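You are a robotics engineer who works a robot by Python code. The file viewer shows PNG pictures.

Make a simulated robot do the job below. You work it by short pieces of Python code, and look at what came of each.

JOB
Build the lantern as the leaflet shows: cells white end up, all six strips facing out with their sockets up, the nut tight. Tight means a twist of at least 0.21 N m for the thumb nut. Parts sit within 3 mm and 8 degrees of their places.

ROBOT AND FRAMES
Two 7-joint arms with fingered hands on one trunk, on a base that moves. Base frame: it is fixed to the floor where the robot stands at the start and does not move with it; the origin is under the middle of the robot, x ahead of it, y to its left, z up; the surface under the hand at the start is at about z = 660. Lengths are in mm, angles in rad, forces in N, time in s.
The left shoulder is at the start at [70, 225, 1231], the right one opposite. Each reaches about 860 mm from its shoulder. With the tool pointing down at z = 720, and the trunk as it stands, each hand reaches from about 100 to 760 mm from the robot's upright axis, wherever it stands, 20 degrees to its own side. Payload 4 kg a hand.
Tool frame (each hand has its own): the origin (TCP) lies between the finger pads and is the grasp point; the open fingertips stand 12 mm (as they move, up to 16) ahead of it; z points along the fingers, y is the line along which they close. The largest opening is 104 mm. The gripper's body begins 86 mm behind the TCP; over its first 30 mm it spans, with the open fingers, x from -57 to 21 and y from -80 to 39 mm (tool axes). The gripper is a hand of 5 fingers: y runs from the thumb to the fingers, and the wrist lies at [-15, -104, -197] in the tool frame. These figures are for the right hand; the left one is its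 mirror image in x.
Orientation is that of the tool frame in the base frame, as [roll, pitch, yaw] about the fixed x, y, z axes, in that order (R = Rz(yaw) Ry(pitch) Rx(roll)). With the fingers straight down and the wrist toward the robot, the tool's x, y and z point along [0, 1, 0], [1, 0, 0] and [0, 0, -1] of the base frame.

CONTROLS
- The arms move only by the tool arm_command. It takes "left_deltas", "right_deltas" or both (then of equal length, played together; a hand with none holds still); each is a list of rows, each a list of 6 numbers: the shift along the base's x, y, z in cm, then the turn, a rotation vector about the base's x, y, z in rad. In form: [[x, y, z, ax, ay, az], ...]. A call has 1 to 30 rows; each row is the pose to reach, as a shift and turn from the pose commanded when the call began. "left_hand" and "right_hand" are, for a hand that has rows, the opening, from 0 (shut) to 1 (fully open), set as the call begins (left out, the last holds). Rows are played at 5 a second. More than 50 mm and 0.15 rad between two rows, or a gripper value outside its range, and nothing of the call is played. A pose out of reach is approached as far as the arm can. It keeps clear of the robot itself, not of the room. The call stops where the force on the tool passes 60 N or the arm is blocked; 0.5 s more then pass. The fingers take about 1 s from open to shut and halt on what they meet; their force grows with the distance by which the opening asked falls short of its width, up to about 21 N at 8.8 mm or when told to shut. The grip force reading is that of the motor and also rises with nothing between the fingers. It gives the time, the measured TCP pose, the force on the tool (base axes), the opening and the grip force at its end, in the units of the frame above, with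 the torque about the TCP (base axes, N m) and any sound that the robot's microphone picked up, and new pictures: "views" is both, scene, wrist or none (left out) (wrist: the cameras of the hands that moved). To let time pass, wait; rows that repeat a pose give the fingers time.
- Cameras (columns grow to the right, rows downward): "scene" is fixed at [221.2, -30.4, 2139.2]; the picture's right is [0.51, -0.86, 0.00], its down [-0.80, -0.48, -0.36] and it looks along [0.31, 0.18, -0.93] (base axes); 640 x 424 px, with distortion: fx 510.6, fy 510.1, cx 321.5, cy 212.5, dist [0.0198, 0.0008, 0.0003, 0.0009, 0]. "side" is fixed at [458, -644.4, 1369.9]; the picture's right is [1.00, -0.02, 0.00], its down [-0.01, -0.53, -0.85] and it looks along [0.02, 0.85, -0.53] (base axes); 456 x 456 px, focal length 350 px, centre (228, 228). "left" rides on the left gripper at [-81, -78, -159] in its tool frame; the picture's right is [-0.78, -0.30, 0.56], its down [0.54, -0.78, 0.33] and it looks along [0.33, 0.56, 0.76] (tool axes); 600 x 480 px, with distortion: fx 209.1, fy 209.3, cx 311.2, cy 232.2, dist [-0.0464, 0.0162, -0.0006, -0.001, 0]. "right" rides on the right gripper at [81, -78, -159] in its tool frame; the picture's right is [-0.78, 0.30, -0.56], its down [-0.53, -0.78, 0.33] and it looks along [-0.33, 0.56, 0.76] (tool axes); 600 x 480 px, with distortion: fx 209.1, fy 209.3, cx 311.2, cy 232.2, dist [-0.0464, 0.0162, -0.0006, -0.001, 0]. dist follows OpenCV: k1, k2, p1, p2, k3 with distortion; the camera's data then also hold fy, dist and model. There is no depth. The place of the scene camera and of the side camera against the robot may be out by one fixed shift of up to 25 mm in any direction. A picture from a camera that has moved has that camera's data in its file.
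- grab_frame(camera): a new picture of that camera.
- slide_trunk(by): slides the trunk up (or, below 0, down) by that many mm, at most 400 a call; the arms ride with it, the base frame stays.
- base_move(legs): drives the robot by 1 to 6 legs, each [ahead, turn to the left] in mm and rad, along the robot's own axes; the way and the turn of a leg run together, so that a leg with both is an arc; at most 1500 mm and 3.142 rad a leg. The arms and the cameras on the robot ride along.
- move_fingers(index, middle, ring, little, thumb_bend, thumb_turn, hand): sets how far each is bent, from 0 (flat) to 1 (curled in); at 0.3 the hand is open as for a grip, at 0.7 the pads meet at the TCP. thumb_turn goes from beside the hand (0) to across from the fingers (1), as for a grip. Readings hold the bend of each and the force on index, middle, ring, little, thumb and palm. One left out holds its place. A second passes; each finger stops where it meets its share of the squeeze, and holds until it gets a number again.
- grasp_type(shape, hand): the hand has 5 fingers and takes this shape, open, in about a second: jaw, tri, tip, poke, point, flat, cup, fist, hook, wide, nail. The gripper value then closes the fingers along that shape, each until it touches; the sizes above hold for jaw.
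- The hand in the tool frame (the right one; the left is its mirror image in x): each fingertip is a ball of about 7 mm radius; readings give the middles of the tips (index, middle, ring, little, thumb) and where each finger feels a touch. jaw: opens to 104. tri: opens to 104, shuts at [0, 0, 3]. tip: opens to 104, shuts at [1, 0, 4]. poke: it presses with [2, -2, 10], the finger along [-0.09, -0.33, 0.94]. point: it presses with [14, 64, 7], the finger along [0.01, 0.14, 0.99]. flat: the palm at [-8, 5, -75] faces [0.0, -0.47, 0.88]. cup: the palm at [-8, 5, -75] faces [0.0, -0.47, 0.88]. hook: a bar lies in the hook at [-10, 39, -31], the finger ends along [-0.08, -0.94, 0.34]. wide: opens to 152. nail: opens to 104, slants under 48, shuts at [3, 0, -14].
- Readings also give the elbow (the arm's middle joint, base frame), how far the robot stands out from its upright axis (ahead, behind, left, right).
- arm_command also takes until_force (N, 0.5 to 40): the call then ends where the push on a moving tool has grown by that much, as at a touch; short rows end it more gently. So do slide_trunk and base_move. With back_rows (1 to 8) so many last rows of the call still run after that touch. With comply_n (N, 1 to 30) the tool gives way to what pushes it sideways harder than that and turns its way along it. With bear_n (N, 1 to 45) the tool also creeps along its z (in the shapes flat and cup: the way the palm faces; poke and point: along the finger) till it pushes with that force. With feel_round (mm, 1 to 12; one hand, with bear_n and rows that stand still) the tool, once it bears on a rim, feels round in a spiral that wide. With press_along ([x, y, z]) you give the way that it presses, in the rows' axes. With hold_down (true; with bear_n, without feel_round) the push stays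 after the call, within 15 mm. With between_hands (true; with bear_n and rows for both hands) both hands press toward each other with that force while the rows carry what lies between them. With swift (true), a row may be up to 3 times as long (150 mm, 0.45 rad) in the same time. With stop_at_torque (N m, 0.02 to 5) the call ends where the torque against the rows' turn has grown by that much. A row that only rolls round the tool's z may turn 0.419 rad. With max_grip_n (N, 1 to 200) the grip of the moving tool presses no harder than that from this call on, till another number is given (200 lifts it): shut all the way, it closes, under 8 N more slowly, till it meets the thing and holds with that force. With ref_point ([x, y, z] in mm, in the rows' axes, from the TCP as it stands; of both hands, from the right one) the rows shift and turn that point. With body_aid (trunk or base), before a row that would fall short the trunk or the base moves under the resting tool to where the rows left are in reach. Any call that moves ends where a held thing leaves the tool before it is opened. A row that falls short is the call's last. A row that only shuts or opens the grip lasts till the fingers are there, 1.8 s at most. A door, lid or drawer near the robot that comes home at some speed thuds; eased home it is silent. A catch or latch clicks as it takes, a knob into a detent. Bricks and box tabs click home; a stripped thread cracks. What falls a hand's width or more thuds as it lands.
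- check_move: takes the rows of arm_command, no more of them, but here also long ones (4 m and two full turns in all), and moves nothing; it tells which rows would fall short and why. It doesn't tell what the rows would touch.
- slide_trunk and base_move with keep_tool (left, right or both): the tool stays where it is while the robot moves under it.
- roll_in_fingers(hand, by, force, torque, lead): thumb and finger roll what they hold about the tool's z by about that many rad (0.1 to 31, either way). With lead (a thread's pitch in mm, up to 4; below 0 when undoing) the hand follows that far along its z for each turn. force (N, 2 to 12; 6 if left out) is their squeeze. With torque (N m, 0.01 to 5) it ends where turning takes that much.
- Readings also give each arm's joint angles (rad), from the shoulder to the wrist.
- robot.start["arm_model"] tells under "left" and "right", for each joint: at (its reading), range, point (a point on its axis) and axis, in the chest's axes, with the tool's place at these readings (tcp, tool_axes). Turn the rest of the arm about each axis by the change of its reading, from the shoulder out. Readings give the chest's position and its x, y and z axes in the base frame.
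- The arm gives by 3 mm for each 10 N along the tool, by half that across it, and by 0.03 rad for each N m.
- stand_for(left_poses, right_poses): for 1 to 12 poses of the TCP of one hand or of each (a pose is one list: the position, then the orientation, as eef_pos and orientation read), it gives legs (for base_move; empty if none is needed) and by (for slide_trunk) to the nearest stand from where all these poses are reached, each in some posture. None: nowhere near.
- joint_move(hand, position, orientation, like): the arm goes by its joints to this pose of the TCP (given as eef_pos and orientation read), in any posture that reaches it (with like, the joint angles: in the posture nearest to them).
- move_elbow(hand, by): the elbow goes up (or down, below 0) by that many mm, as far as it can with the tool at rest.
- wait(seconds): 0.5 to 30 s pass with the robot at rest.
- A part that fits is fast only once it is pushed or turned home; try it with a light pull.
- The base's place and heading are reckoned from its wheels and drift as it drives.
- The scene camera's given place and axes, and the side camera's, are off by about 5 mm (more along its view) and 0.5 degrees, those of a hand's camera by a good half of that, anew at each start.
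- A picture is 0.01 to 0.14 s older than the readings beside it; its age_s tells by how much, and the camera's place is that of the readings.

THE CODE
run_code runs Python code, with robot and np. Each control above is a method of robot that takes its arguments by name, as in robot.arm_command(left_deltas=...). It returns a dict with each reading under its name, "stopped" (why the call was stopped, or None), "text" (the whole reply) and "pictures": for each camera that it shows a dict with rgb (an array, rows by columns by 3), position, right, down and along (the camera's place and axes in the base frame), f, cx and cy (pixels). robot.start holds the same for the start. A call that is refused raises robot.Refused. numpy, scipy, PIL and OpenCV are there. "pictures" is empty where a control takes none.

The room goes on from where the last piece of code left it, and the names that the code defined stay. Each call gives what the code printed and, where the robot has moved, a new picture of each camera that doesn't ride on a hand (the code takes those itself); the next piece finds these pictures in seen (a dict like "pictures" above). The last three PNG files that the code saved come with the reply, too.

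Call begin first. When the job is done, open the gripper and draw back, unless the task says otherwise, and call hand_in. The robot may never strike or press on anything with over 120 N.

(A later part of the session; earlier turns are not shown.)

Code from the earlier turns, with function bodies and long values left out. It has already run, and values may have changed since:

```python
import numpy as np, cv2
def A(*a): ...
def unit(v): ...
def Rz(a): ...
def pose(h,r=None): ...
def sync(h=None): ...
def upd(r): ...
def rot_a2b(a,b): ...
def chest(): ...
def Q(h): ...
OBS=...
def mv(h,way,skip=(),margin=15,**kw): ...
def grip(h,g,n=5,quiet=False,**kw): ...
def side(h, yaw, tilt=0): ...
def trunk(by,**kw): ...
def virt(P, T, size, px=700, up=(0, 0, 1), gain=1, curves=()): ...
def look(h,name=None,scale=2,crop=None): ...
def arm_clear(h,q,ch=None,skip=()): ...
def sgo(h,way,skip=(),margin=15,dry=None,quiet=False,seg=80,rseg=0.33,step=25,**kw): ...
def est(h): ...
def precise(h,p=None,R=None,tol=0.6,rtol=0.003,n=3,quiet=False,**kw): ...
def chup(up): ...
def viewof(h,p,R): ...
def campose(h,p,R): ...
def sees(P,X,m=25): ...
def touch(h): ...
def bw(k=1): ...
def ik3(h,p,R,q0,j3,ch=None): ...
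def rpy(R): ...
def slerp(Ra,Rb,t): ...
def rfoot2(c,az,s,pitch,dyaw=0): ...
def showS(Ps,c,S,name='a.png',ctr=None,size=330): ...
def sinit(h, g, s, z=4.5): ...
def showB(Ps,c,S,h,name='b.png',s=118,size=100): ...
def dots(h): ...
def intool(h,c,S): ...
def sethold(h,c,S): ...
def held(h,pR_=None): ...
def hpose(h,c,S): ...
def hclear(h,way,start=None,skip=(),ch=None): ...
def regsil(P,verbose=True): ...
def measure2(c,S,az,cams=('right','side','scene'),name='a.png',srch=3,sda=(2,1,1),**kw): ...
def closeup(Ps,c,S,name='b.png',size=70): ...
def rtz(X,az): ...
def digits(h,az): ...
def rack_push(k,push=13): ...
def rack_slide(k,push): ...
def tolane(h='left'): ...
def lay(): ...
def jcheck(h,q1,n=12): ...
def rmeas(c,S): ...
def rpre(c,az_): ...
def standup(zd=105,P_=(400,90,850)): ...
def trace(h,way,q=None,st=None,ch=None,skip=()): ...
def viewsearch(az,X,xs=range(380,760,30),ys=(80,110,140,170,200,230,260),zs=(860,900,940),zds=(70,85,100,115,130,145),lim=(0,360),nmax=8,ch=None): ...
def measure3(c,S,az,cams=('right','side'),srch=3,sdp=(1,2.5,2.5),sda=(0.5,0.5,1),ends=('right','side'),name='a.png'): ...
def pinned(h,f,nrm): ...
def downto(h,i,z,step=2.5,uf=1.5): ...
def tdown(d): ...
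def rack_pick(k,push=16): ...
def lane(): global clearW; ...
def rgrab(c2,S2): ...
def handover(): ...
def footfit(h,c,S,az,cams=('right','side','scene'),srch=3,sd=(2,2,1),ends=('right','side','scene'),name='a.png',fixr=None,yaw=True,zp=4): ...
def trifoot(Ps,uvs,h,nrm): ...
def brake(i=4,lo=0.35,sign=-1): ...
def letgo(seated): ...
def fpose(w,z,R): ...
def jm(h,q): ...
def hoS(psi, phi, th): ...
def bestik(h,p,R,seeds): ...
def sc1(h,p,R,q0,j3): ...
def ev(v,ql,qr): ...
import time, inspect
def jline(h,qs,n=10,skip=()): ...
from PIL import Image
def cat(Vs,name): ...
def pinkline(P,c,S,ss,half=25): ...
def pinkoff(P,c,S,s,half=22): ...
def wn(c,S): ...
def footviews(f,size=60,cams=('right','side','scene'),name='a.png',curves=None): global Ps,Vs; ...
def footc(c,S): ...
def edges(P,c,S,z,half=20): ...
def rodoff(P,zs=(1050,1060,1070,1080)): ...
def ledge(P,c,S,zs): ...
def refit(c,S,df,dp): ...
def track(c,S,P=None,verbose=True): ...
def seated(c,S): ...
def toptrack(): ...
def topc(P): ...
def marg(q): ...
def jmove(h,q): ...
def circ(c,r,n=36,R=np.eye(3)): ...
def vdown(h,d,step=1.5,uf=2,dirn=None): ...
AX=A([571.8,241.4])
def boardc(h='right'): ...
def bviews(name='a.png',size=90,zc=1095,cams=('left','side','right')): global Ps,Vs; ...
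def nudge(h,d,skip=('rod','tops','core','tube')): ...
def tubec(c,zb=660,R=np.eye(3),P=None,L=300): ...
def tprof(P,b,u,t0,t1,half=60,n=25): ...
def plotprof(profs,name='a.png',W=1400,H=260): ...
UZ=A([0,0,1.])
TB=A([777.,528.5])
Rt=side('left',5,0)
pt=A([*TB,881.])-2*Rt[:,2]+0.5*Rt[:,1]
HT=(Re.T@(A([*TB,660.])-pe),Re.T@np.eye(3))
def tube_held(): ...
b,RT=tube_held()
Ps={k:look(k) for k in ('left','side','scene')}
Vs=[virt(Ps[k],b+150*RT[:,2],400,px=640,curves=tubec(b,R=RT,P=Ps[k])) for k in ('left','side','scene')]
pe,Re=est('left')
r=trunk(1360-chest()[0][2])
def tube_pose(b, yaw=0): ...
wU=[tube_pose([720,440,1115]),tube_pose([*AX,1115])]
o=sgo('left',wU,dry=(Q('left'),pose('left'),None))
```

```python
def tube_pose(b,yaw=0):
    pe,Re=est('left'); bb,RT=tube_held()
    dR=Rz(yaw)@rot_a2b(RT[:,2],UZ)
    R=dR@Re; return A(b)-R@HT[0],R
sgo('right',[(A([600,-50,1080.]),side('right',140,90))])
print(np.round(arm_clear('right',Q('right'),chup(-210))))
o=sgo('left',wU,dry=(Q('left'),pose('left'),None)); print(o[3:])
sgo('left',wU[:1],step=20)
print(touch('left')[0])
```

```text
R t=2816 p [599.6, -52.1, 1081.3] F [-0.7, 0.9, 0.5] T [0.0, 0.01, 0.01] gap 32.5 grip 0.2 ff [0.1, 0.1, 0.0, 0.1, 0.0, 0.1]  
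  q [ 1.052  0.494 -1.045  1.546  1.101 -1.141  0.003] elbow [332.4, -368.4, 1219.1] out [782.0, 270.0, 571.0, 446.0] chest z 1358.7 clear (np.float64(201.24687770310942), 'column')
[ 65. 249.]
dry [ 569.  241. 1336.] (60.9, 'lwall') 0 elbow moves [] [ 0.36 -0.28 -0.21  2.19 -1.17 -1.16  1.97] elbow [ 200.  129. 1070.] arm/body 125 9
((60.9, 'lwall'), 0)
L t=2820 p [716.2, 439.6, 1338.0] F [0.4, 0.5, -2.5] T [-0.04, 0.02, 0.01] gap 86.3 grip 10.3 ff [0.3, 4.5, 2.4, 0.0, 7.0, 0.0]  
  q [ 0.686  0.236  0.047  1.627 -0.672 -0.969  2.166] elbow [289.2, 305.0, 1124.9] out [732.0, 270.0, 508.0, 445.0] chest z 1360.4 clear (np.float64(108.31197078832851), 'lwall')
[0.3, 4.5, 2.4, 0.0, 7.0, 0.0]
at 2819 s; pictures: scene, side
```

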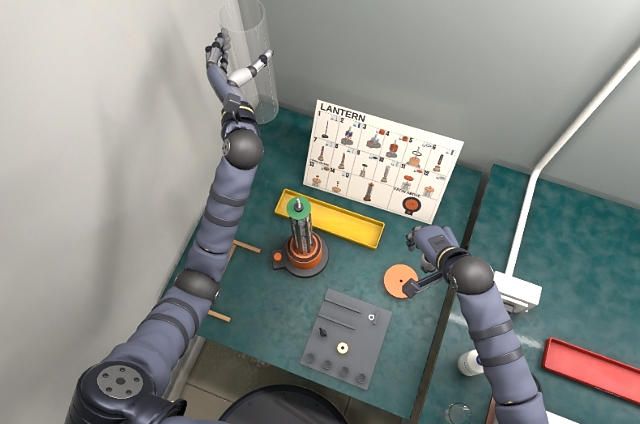

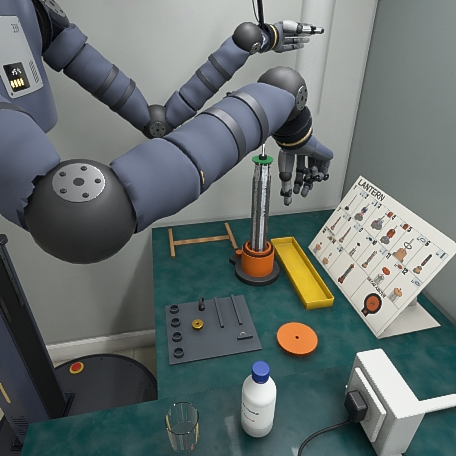

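```python
sgo('right',[(A([620,-10,860.]),side('right',150,90))])
b,RT=tube_held(); print(b,RT[:,2],touch('left'))
Ps={k:look(k) for k in ('left','side','scene')}
Vs=[virt(Ps[k],b+150*RT[:,2],400,px=640,curves=tubec(b,R=RT,P=Ps[k])) for k in ('left','side','scene')]; cat(Vs,'a.png')
```

```text
R t=2823 p [616.9, -9.9, 863.5] F [-0.2, -0.4, -0.5] T [-0.02, -0.01, 0.01] gap 32.5 grip 0.1 ff [0.0, 0.0, 0.0, 0.0, 0.1, 0.0]  
  q [ 0.855  0.169 -1.107  0.836  1.25  -0.752 -0.67 ] elbow [323.3, -262.3, 1150.6] out [732.0, 270.0, 508.0, 343.0] chest z 1360.0 clear (np.float64(159.05018765789526), 'bottle')
[ 718.592  440.813 1117.357] [-0.003 -0.001  1.   ] [[0.4, 4.5, 2.8, 0.0, 7.7, 0.0], [[-6.2, 46.5, 5.8], [10.4, 43.6, 3.5], [26.9, 45.8, 0.1], [41.9, 45.1, -12.3], [0.2, -51.1, 3.0]], [[-6.8, 40.1, -0.1], [10.8, 40.2, 3.6], [26.7, 39.9, -0.5], None, [0.2, -45.0, 2.7]]]
at 2823 s; pictures: scene, side, a.png
```

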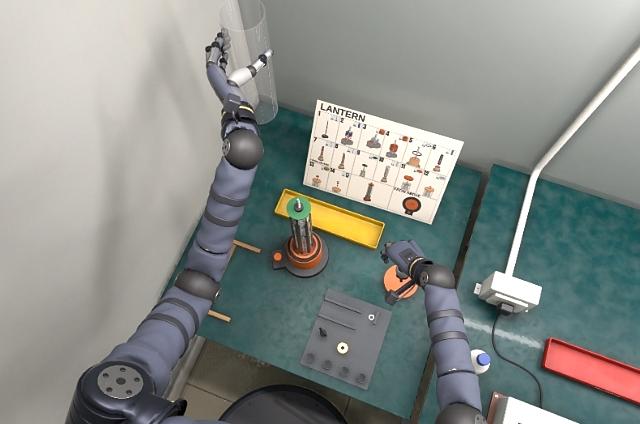

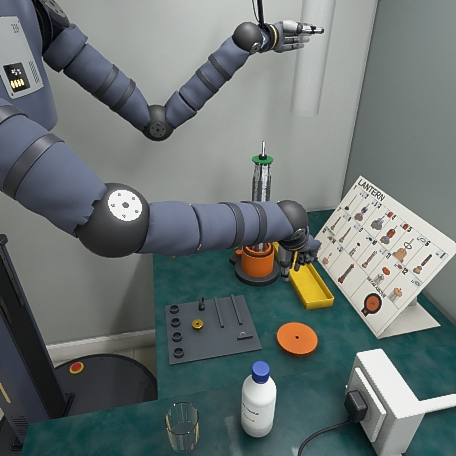

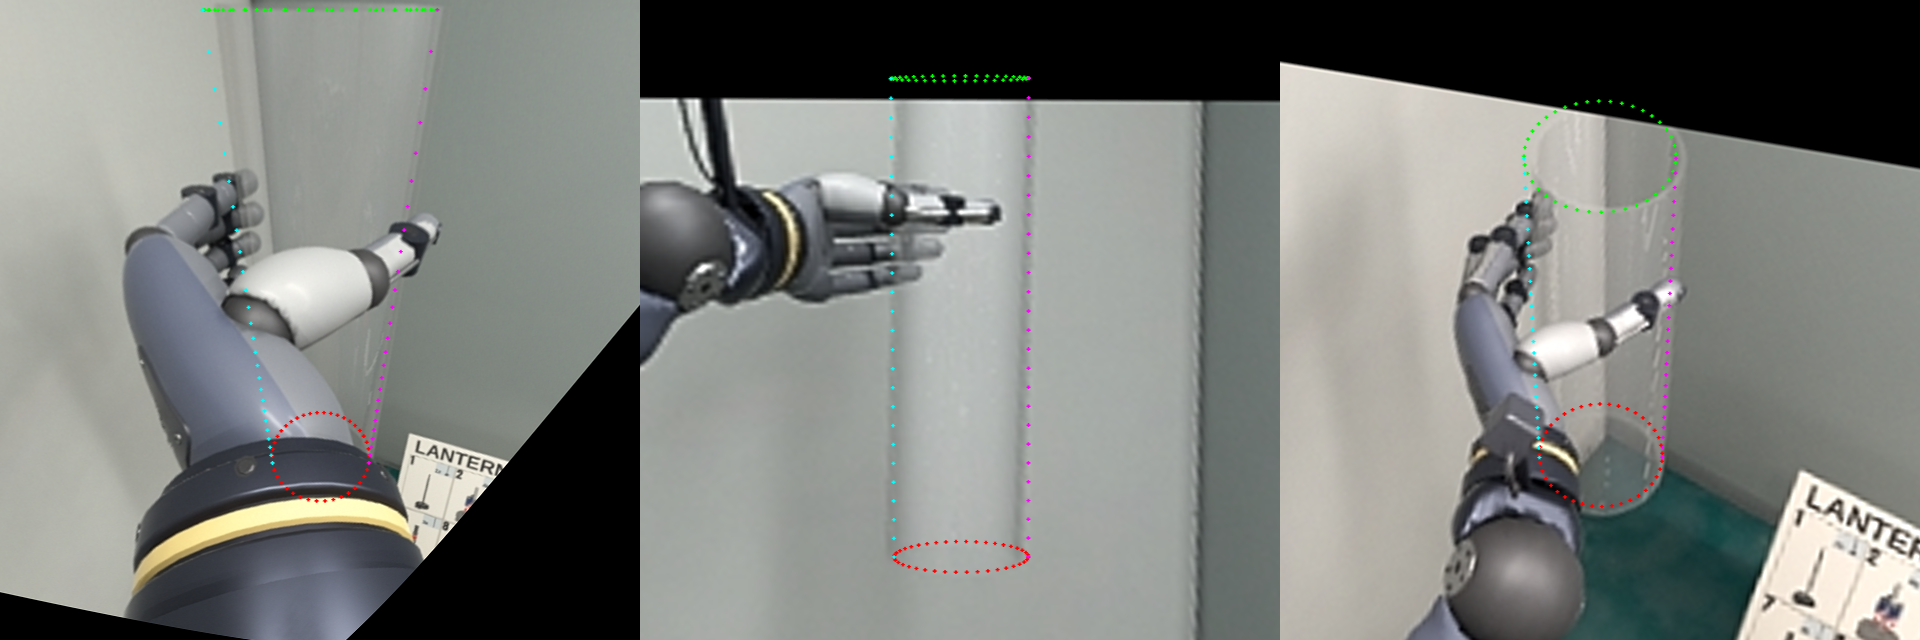

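```python
sgo('left',[tube_pose([650,340,1115],3)],step=20)
sgo('left',[tube_pose([AX[0],AX[1]+2,1115],2)],step=20)
b,RT=tube_held(); print(b,RT[:,2],touch('left'))
Ps={k:look(k) for k in ('left','side','scene','right')}
Vs=[virt(Ps[k],b+30*RT[:,2],260,px=480,curves=tubec(b,R=RT,P=Ps[k])) for k in ('left','side','scene','right')]; cat(Vs,'a.png')
```

```text
L t=2827 p [645.0, 339.2, 1336.3] F [0.6, 0.5, -2.8] T [-0.01, -0.02, 0.0] gap 85.9 grip 10.8 ff [3.8, 3.4, 1.9, 0.1, 8.5, 0.1]  
  q [ 0.581  0.23  -0.234  1.936 -0.829 -1.354  2.265] elbow [263.7, 295.4, 1102.5] out [683.0, 270.0, 404.0, 343.0] chest z 1361.5 clear (np.float64(169.26469366235457), 'column')
L t=2829 p [566.8, 242.3, 1337.0] F [-0.3, -1.3, -2.3] T [0.02, -0.03, 0.04] gap 84.9 grip 9.9 ff [0.9, 4.7, 2.1, 0.0, 7.5, 0.1]  
  q [ 0.567  0.171 -0.548  2.133 -1.054 -1.707  2.248] elbow [262.6, 270.2, 1094.5] out [683.0, 270.0, 340.0, 343.0] chest z 1361.5 clear (np.float64(164.50215428633072), 'column')
[ 568.105  243.828 1115.57 ] [ 0.005 -0.001  1.   ] [[0.9, 4.7, 2.1, 0.0, 7.5, 0.1], [[-6.3, 45.9, 6.1], [10.9, 44.1, 3.5], [28.1, 45.2, -0.2], [41.9, 45.1, -12.3], [0.3, -50.9, 3.2]], [[-5.3, 40.3, -1.2], [11.0, 39.4, 3.5], [28.2, 39.8, -0.4], None, [-0.7, -46.1, 4.0]]]
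at 2829 s; pictures: scene, side, a.png
```

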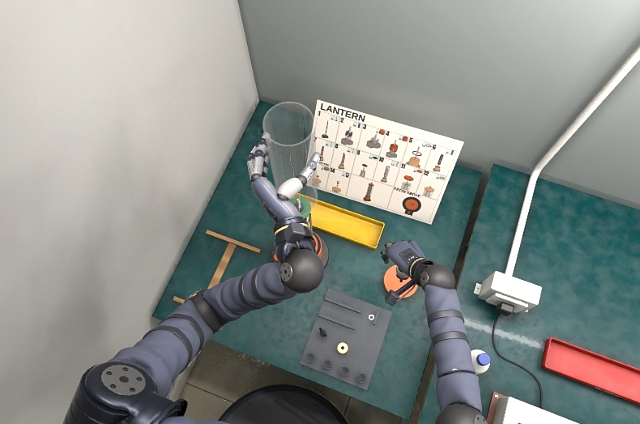

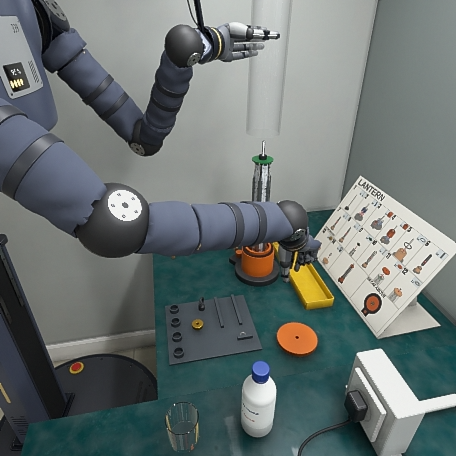

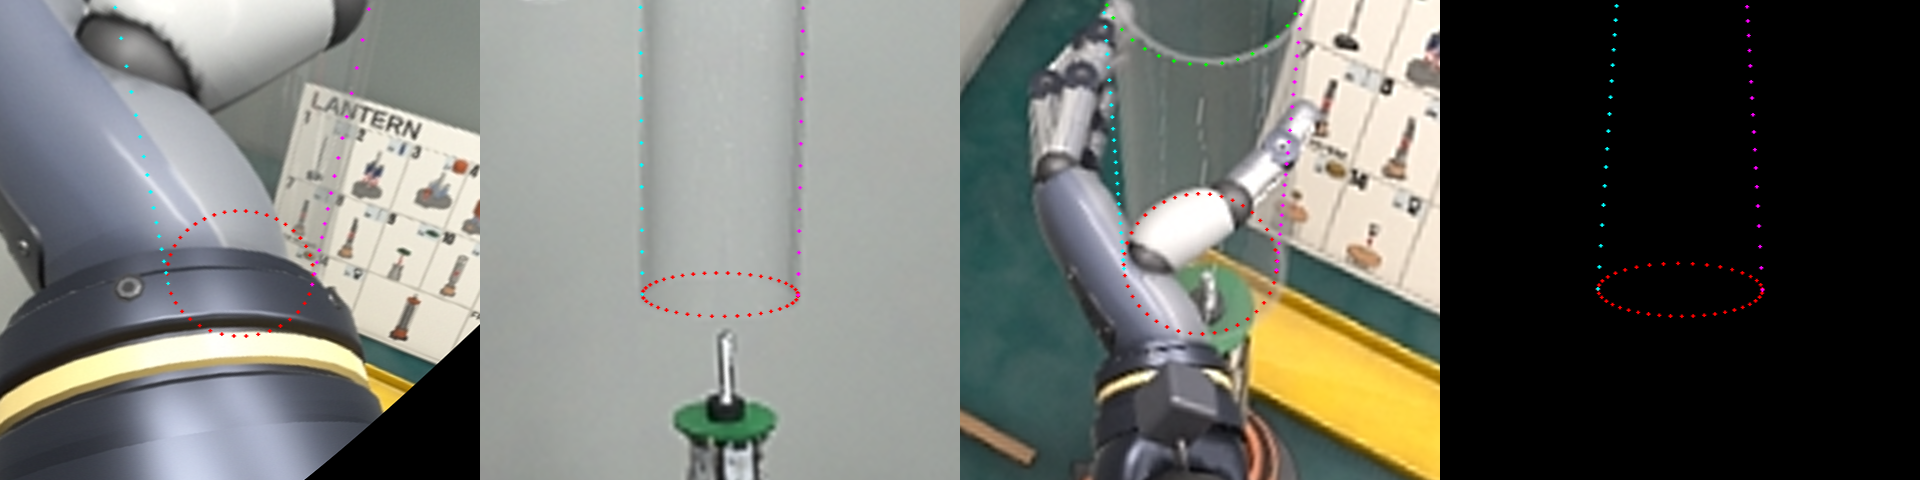

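```python
def set_tube(b,u):
    global HT
    pe,Re=est('left'); bb,RT=tube_held()
    HT=(Re.T@(A(b)-pe),Re.T@rot_a2b(RT[:,2],unit(u))@RT)
b,RT=tube_held()
top=b+300*RT[:,2]+A([0.5,-3,0]); b=b+A([0.5,-5,0]); set_tube(b,top-b)
SK3=('rod','board','tops','core')
r=mv('left',tube_pose([*AX,1100]),step=6,skip=SK3)
r=mv('left',tube_pose([*AX,1062]),step=5,skip=SK3,until_force=2.5)
b,RT=tube_held(); print(b,RT[:,2],touch('left')[0])
Ps={k:look(k) for k in ('left','side','scene')}
Vs=[virt(Ps[k],b+10*RT[:,2],160,px=640,curves=tubec(b,R=RT,P=Ps[k])) for k in ('left','side','scene')]; cat(Vs,'a.png')
```

```text
L t=2830 p [567.8, 243.0, 1322.7] F [-1.1, 0.3, -1.9] T [0.02, 0.03, 0.03] gap 84.9 grip 10.2 ff [0.7, 4.7, 2.2, 0.1, 7.6, 0.0]  
L t=2832 p [567.3, 244.4, 1285.3] F [-1.0, 0.2, -2.4] T [0.0, 0.01, 0.01] gap 84.8 grip 10.5 ff [0.7, 4.7, 2.1, 0.0, 7.7, 0.1]  
[ 568.714  240.826 1063.934] [0.004 0.005 1.   ] [0.7, 4.7, 2.1, 0.0, 7.7, 0.1]
at 2833 s; pictures: scene, side, a.png
```

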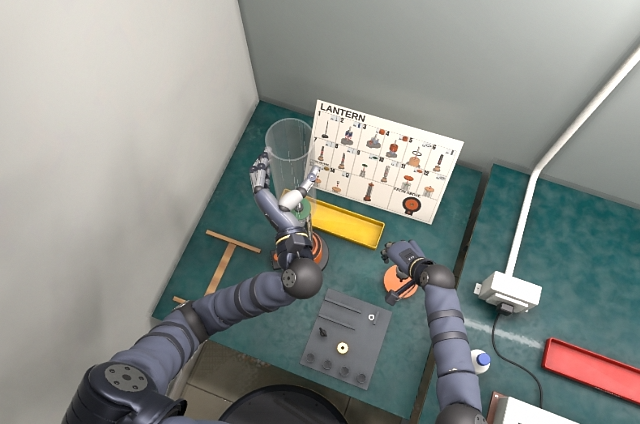

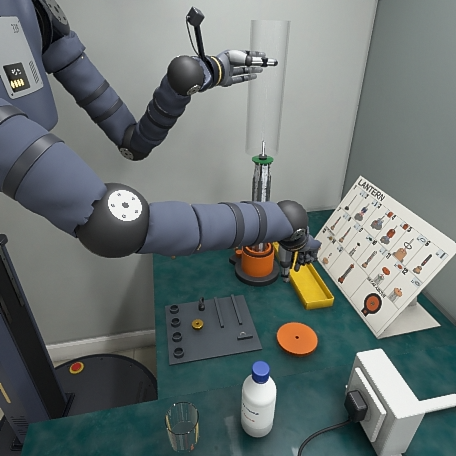

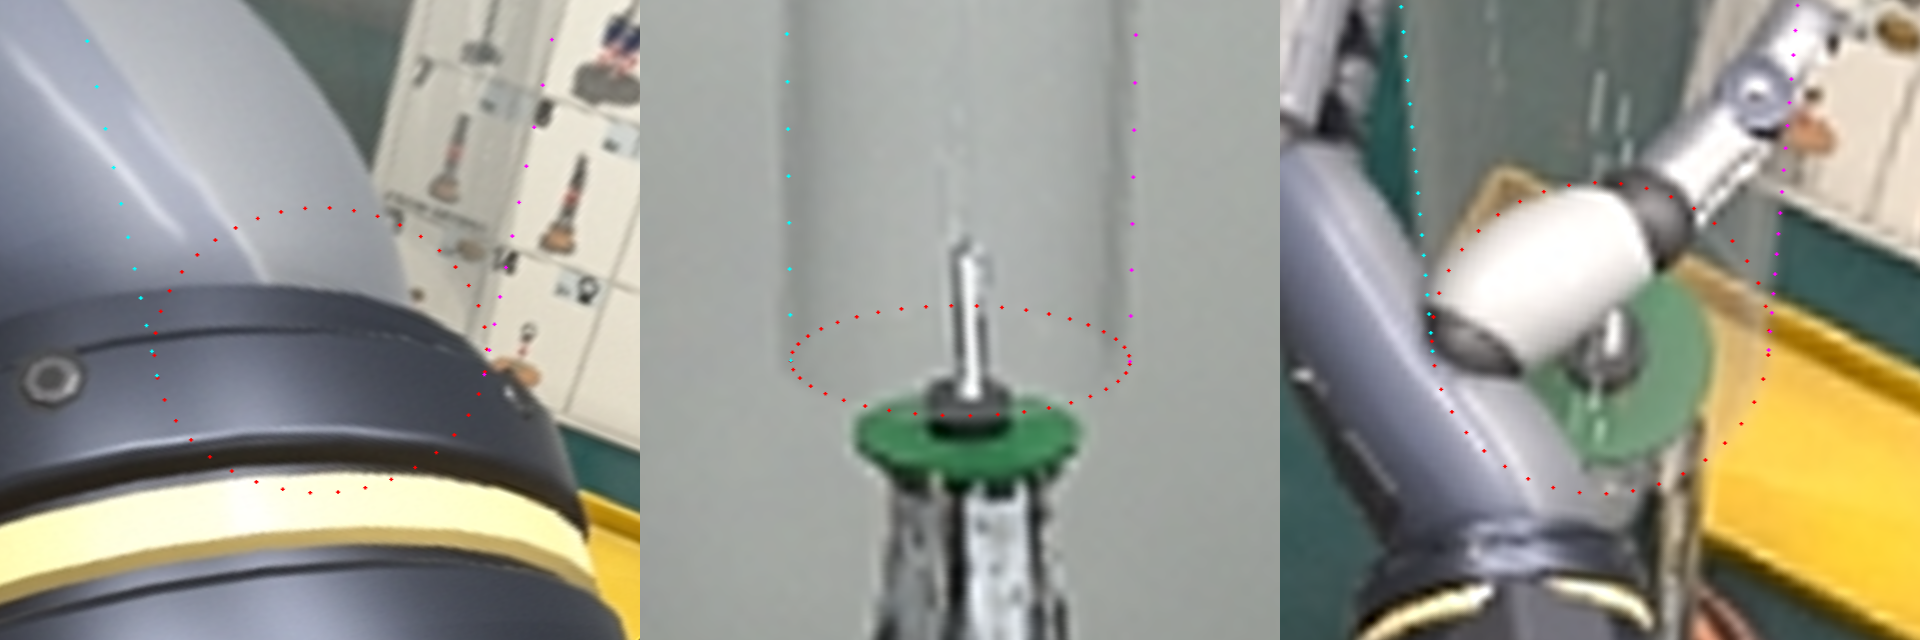

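```python
p_,R_=tube_pose([AX[0]+0.7,AX[1],1058]); precise('left',p_,R_,skip=SK3)
r=mv('left',tube_pose([AX[0]+0.7,AX[1],1025]),step=3,skip=SK3,until_force=2)
if not r['stopped']: r=mv('left',tube_pose([AX[0]+0.7,AX[1],950]),step=5,skip=SK3,until_force=2.5)
b,RT=tube_held(); print(b,RT[:,2],touch('left')[0],np.round(Q('left'),2))
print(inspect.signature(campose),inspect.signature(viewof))
```

```text
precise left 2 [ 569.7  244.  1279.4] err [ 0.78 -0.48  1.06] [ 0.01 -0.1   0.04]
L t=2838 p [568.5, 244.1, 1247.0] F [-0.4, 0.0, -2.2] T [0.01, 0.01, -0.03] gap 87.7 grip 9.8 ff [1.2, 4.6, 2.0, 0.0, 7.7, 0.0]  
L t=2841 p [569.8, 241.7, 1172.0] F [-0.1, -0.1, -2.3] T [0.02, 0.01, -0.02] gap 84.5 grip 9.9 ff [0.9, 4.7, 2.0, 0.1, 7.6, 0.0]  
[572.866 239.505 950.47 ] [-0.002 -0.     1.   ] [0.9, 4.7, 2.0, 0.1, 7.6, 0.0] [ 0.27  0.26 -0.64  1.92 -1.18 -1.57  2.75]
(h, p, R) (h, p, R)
at 2841 s; pictures: scene, side
```

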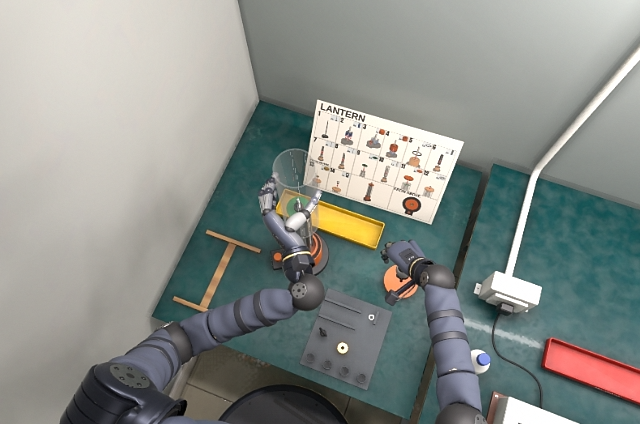

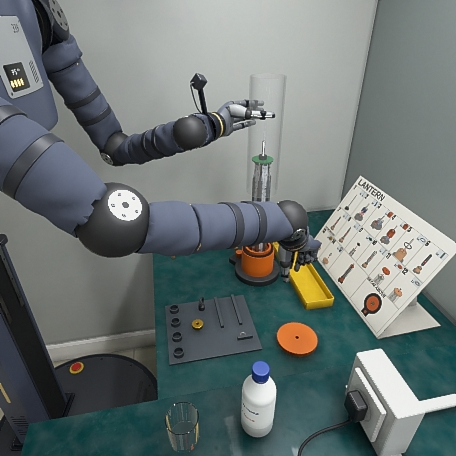

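```python
chF=chup(-178)
tg=[A([*AX,762.])+43*A([np.cos(a),np.sin(a),0]) for a in np.linspace(0,6.28,8)]+[A([*AX,830.])]
res=[]
for x in (560,620,680,740):
  for y in (40,90,140):
    for yaw in (110,135,160,185):
      for tilt in (45,65,90):
        p=A([x,y,745.]); R=side('right',yaw,tilt); Pv=viewof('right',p,R)
        if not all(sees(Pv,t_,25) for t_ in tg): continue
        d=A(Pv['position'])-A([*AX,762.]); el_=np.degrees(np.arctan2(d[2],np.hypot(*d[:2]))); az_=np.degrees(np.arctan2(d[1],d[0]))%360
        if np.hypot(x-AX[0],y-AX[1])<130: continue
        q,e=ik3('right',p,R,Q('right'),-1.4,chF)
        if e>0.001 or marg(q)<0.1 or q[5]>-0.25: continue
        res.append((round(np.linalg.norm(d)),round(az_),round(el_),x,y,yaw,tilt,np.round(q,2),np.round(arm_clear('right',q,chF))))
res.sort(key=lambda t:t[0])
for t in res[:30]: print(t)
print(len(res))
```

```text
(208, 222, 43, 560, 90, 110, 90, array([ 0.91,  0.1 , -1.4 ,  1.3 ,  0.38, -1.07,  0.99]), array([ 97., 169.]))
(238, 261, 43, 620, 90, 110, 65, array([ 0.99,  0.14, -1.4 ,  0.99,  1.04, -0.56,  0.66]), array([ 74., 188.]))
(241, 230, 36, 560, 90, 135, 90, array([ 0.95,  0.16, -1.4 ,  1.26,  0.72, -0.83,  0.41]), array([ 91., 184.]))
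(249, 254, 35, 620, 90, 160, 90, array([ 1.08, -0.02, -1.4 ,  0.68,  1.55, -0.77, -0.73]), array([111., 182.]))
(252, 243, 40, 560, 90, 110, 65, array([ 0.91,  0.26, -1.4 ,  1.3 ,  0.75, -0.65,  0.96]), array([ 73., 192.]))
(259, 267, 39, 620, 90, 135, 65, array([ 1.07, -0.03, -1.4 ,  0.52,  1.89, -0.75, -0.48]), array([ 92., 180.]))
(269, 250, 37, 560, 90, 135, 65, array([ 0.98,  0.19, -1.4 ,  1.02,  1.54, -0.67, -0.07]), array([ 64., 193.]))
(269, 240, 32, 560, 90, 160, 90, array([ 1.  ,  0.14, -1.4 ,  1.1 ,  1.25, -0.77, -0.37]), array([ 87., 190.]))
(276, 263, 36, 620, 40, 110, 65, array([ 0.98,  0.27, -1.4 ,  1.09,  1.1 , -0.55,  0.6 ]), array([ 48., 205.]))
(276, 268, 34, 620, 90, 110, 45, array([ 0.95,  0.15, -1.4 ,  0.8 ,  1.99, -0.43, -0.09]), array([ 45., 184.]))
(279, 259, 36, 560, 90, 160, 65, array([ 1.08, -0.08, -1.4 ,  0.46,  1.99, -1.05, -0.88]), array([104., 175.]))
(284, 254, 33, 560, 90, 110, 45, array([ 0.87,  0.31, -1.4 ,  1.17,  1.48, -0.35,  0.42]), array([ 47., 194.]))
(288, 248, 34, 560, 40, 110, 65, array([ 0.9 ,  0.39, -1.4 ,  1.38,  0.81, -0.62,  0.9 ]), array([ 56., 213.]))
(290, 257, 29, 620, 40, 160, 90, array([ 1.07,  0.13, -1.4 ,  0.83,  1.56, -0.78, -0.72]), array([ 75., 198.]))
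(291, 263, 32, 560, 90, 135, 45, array([ 0.98,  0.08, -1.4 ,  0.64,  2.23, -0.85, -0.56]), array([ 51., 179.]))
(300, 267, 33, 620, 40, 135, 65, array([ 1.06,  0.12, -1.4 ,  0.68,  1.89, -0.76, -0.47]), array([ 55., 196.]))
(307, 245, 28, 560, 40, 160, 90, array([ 1.  ,  0.28, -1.4 ,  1.21,  1.3 , -0.77, -0.41]), array([ 64., 208.]))
(308, 254, 32, 560, 40, 135, 65, array([ 0.98,  0.31, -1.4 ,  1.11,  1.6 , -0.68, -0.13]), array([ 40., 211.]))
(319, 269, 29, 620, 40, 110, 45, array([ 0.95,  0.27, -1.4 ,  0.88,  2.06, -0.46, -0.16]), array([  9., 201.]))
(320, 261, 30, 560, 40, 160, 65, array([ 1.06,  0.09, -1.4 ,  0.64,  1.98, -1.05, -0.85]), array([ 62., 193.]))
(326, 257, 28, 560, 40, 110, 45, array([ 0.86,  0.42, -1.4 ,  1.23,  1.65, -0.35,  0.26]), array([ 18., 214.]))
(331, 253, 25, 560, 40, 185, 90, array([ 1.06,  0.17, -1.4 ,  0.94,  1.71, -0.98, -1.13]), array([ 70., 201.]))
(334, 265, 27, 560, 40, 135, 45, array([ 0.98,  0.21, -1.4 ,  0.74,  2.25, -0.87, -0.58]), array([ 12., 196.]))
23
at 2841 s; pictures: none, as the robot has not moved
```

```python
OBS['tubeL']=(A([*AX]),44,1260)
sgo('right',[(A([620,85,920.]),side('right',160,90))])
b,RT=tube_held()
p_,R_=tube_pose([AX[0],AX[1],b[2]]); precise('left',p_,R_,skip=SK3+('tubeL',))
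b,RT=tube_held()
r=trunk(780-b[2],until_force=3); print(r['stopped'])
sync('left'); sync('right')
b,RT=tube_held(); print(b,RT[:,2],touch('left')[0])
def tubec2(b,RT,P):
    cur=[circ(b,43.3,60,RT),circ(b,40.3,60,RT),circ([*AX,766],39.5,60)]
    return cur
Ps={k:look(k) for k in ('right','side')}
V1=virt(Ps['right'],A([*AX,770]),130,px=1000,curves=tubec2(b,RT,None)); V2=virt(Ps['right'],A([*AX,770]),130,px=1000)
cat([V1,V2],'a.png')
Image.fromarray(Ps['right']['rgb']).resize((1200,960)).save('b.png')
```

```text
R t=2844 p [618.5, 82.6, 922.9] F [0.2, -0.1, 0.4] T [-0.02, 0.0, 0.0] gap 32.5 grip 0.1 ff [0.0, 0.0, 0.1, 0.0, 0.0, 0.0]  
  q [ 0.981 -0.033 -1.1    0.707  1.276 -0.881 -0.757] elbow [350.5, -194.5, 1187.0] out [685.0, 270.0, 371.0, 308.0] chest z 1360.7 clear (np.float64(65.98163676343175), 'tubeL')
precise left 2 [ 569.   243.9 1171.7] err [-1.23 -0.83 -0.48] [ 0.02 -0.   -0.01]
trunk [0.8, -0.5, 1192.2] None
None
[571.662 240.789 781.143] [-0.001 -0.     1.   ] [1.5, 4.7, 1.9, 0.1, 8.1, 0.0]
at 2859 s; pictures: scene, side, a.png, b.png
```

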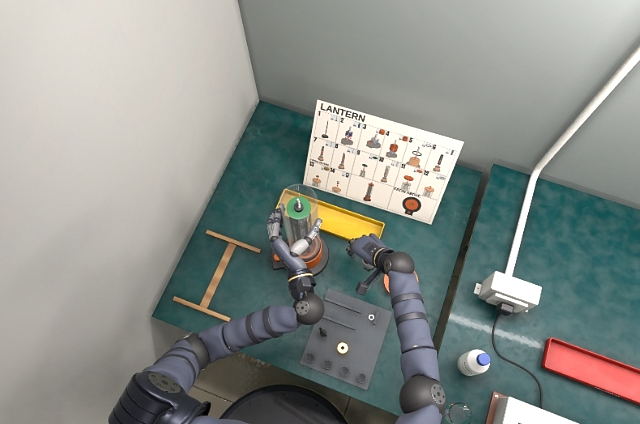

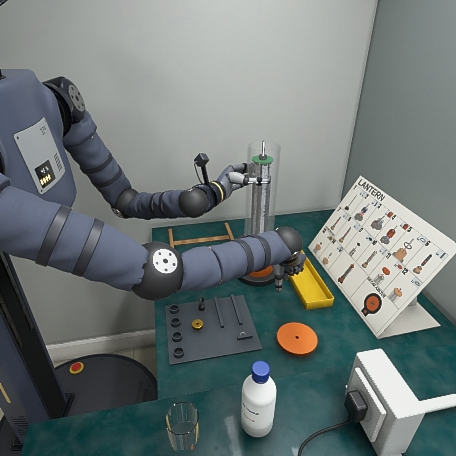

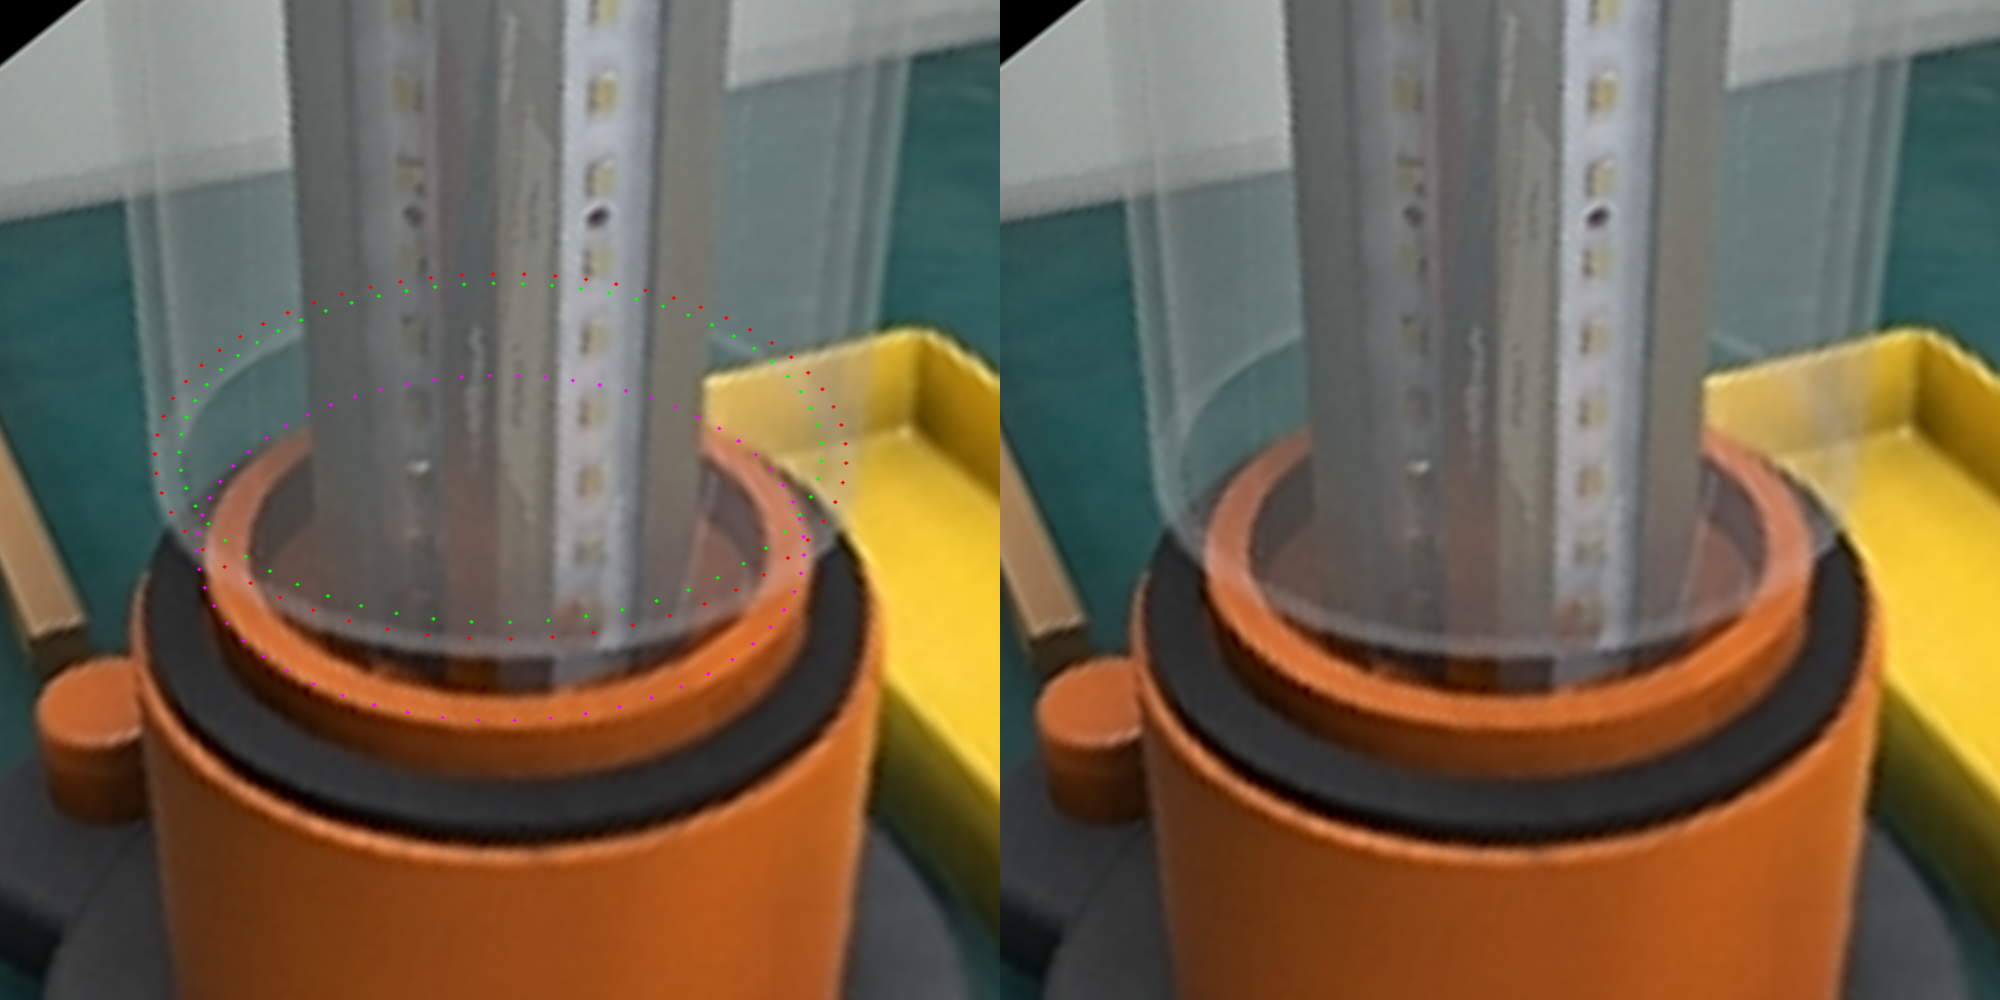

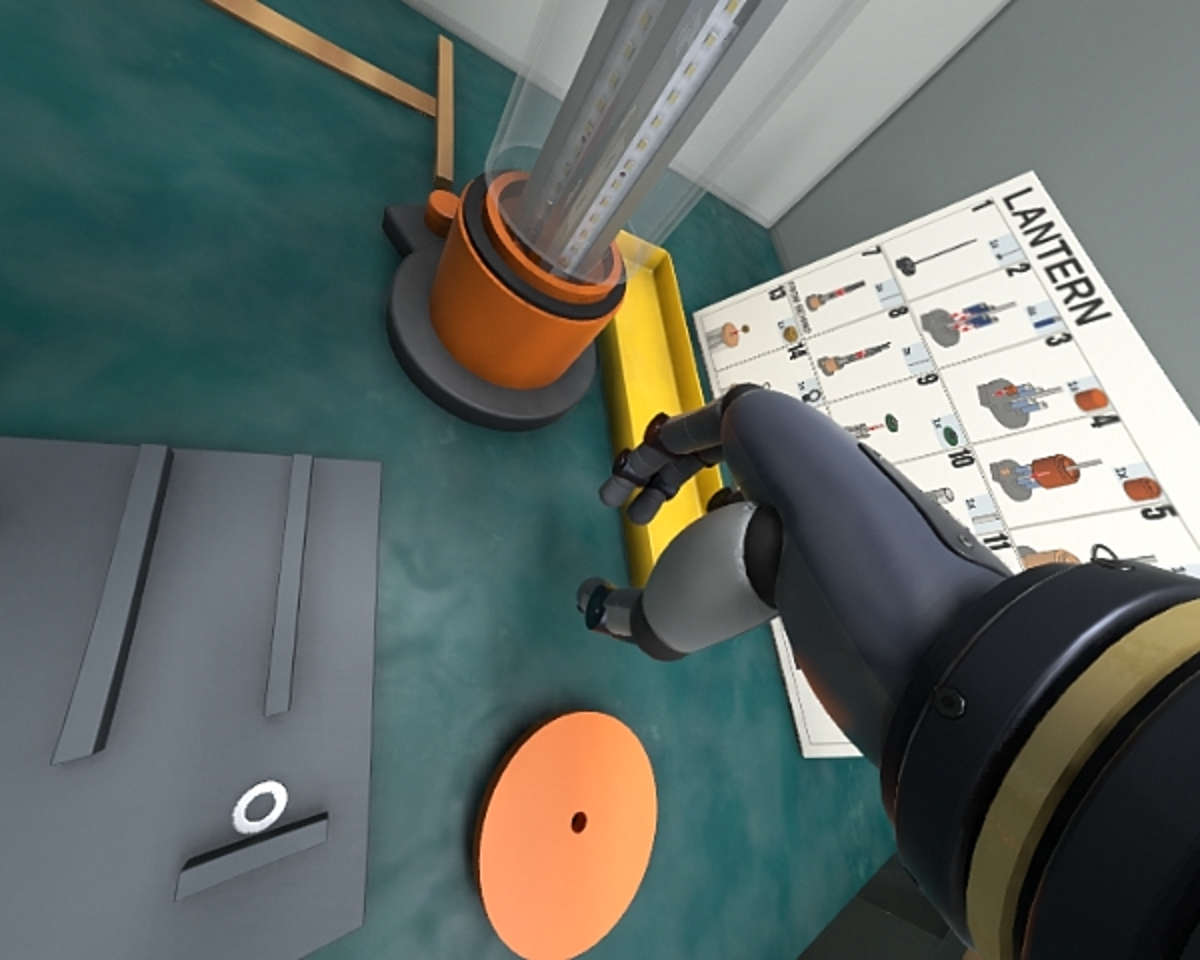

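```python
SK3=SK3+('tubeL','lip','housing')
pe,Re=est('left')
precise('left',pe+A([0.2,0.7,-10]),Re,skip=SK3)
def tv(name='a.png'):
    b,RT=tube_held(); print('tube bottom',np.round(b,1),np.round(RT[:,2],3),touch('left')[0])
    P=look('right'); V2=virt(P,A([*AX,765]),130,px=1000); V3=virt(look('side'),A([*AX,1050]),130,px=1000); cat([V2,V3],name)
tv('b.png')
r=vdown('left',18,step=1.0,uf=2)
tv()
```

```text
precise left 2 [568.8 244.  992.5] err [ 0.25  0.13 -0.17] [ 0.03  0.04 -0.04]
tube bottom [572.  241.7 771. ] [-0.001 -0.     1.   ] [1.1, 5.1, 1.8, 0.1, 7.9, 0.1]
vdown [567.9 244.4 979. ] F [0.0, 0.4, -1.6] ff [2.0, 5.0, 1.8, 0.0, 8.2, 0.0] stopped in row 15 (left hand): the force on the tool changed by as much as was asked; the commanded pose now lies on the row's line, as far along as the tool got []
tube bottom [570.8 241.8 757.6] [-0.  0.  1.] [2.0, 5.0, 1.8, 0.0, 8.2, 0.0]
at 2864 s; pictures: scene, side, b.png, a.png
```

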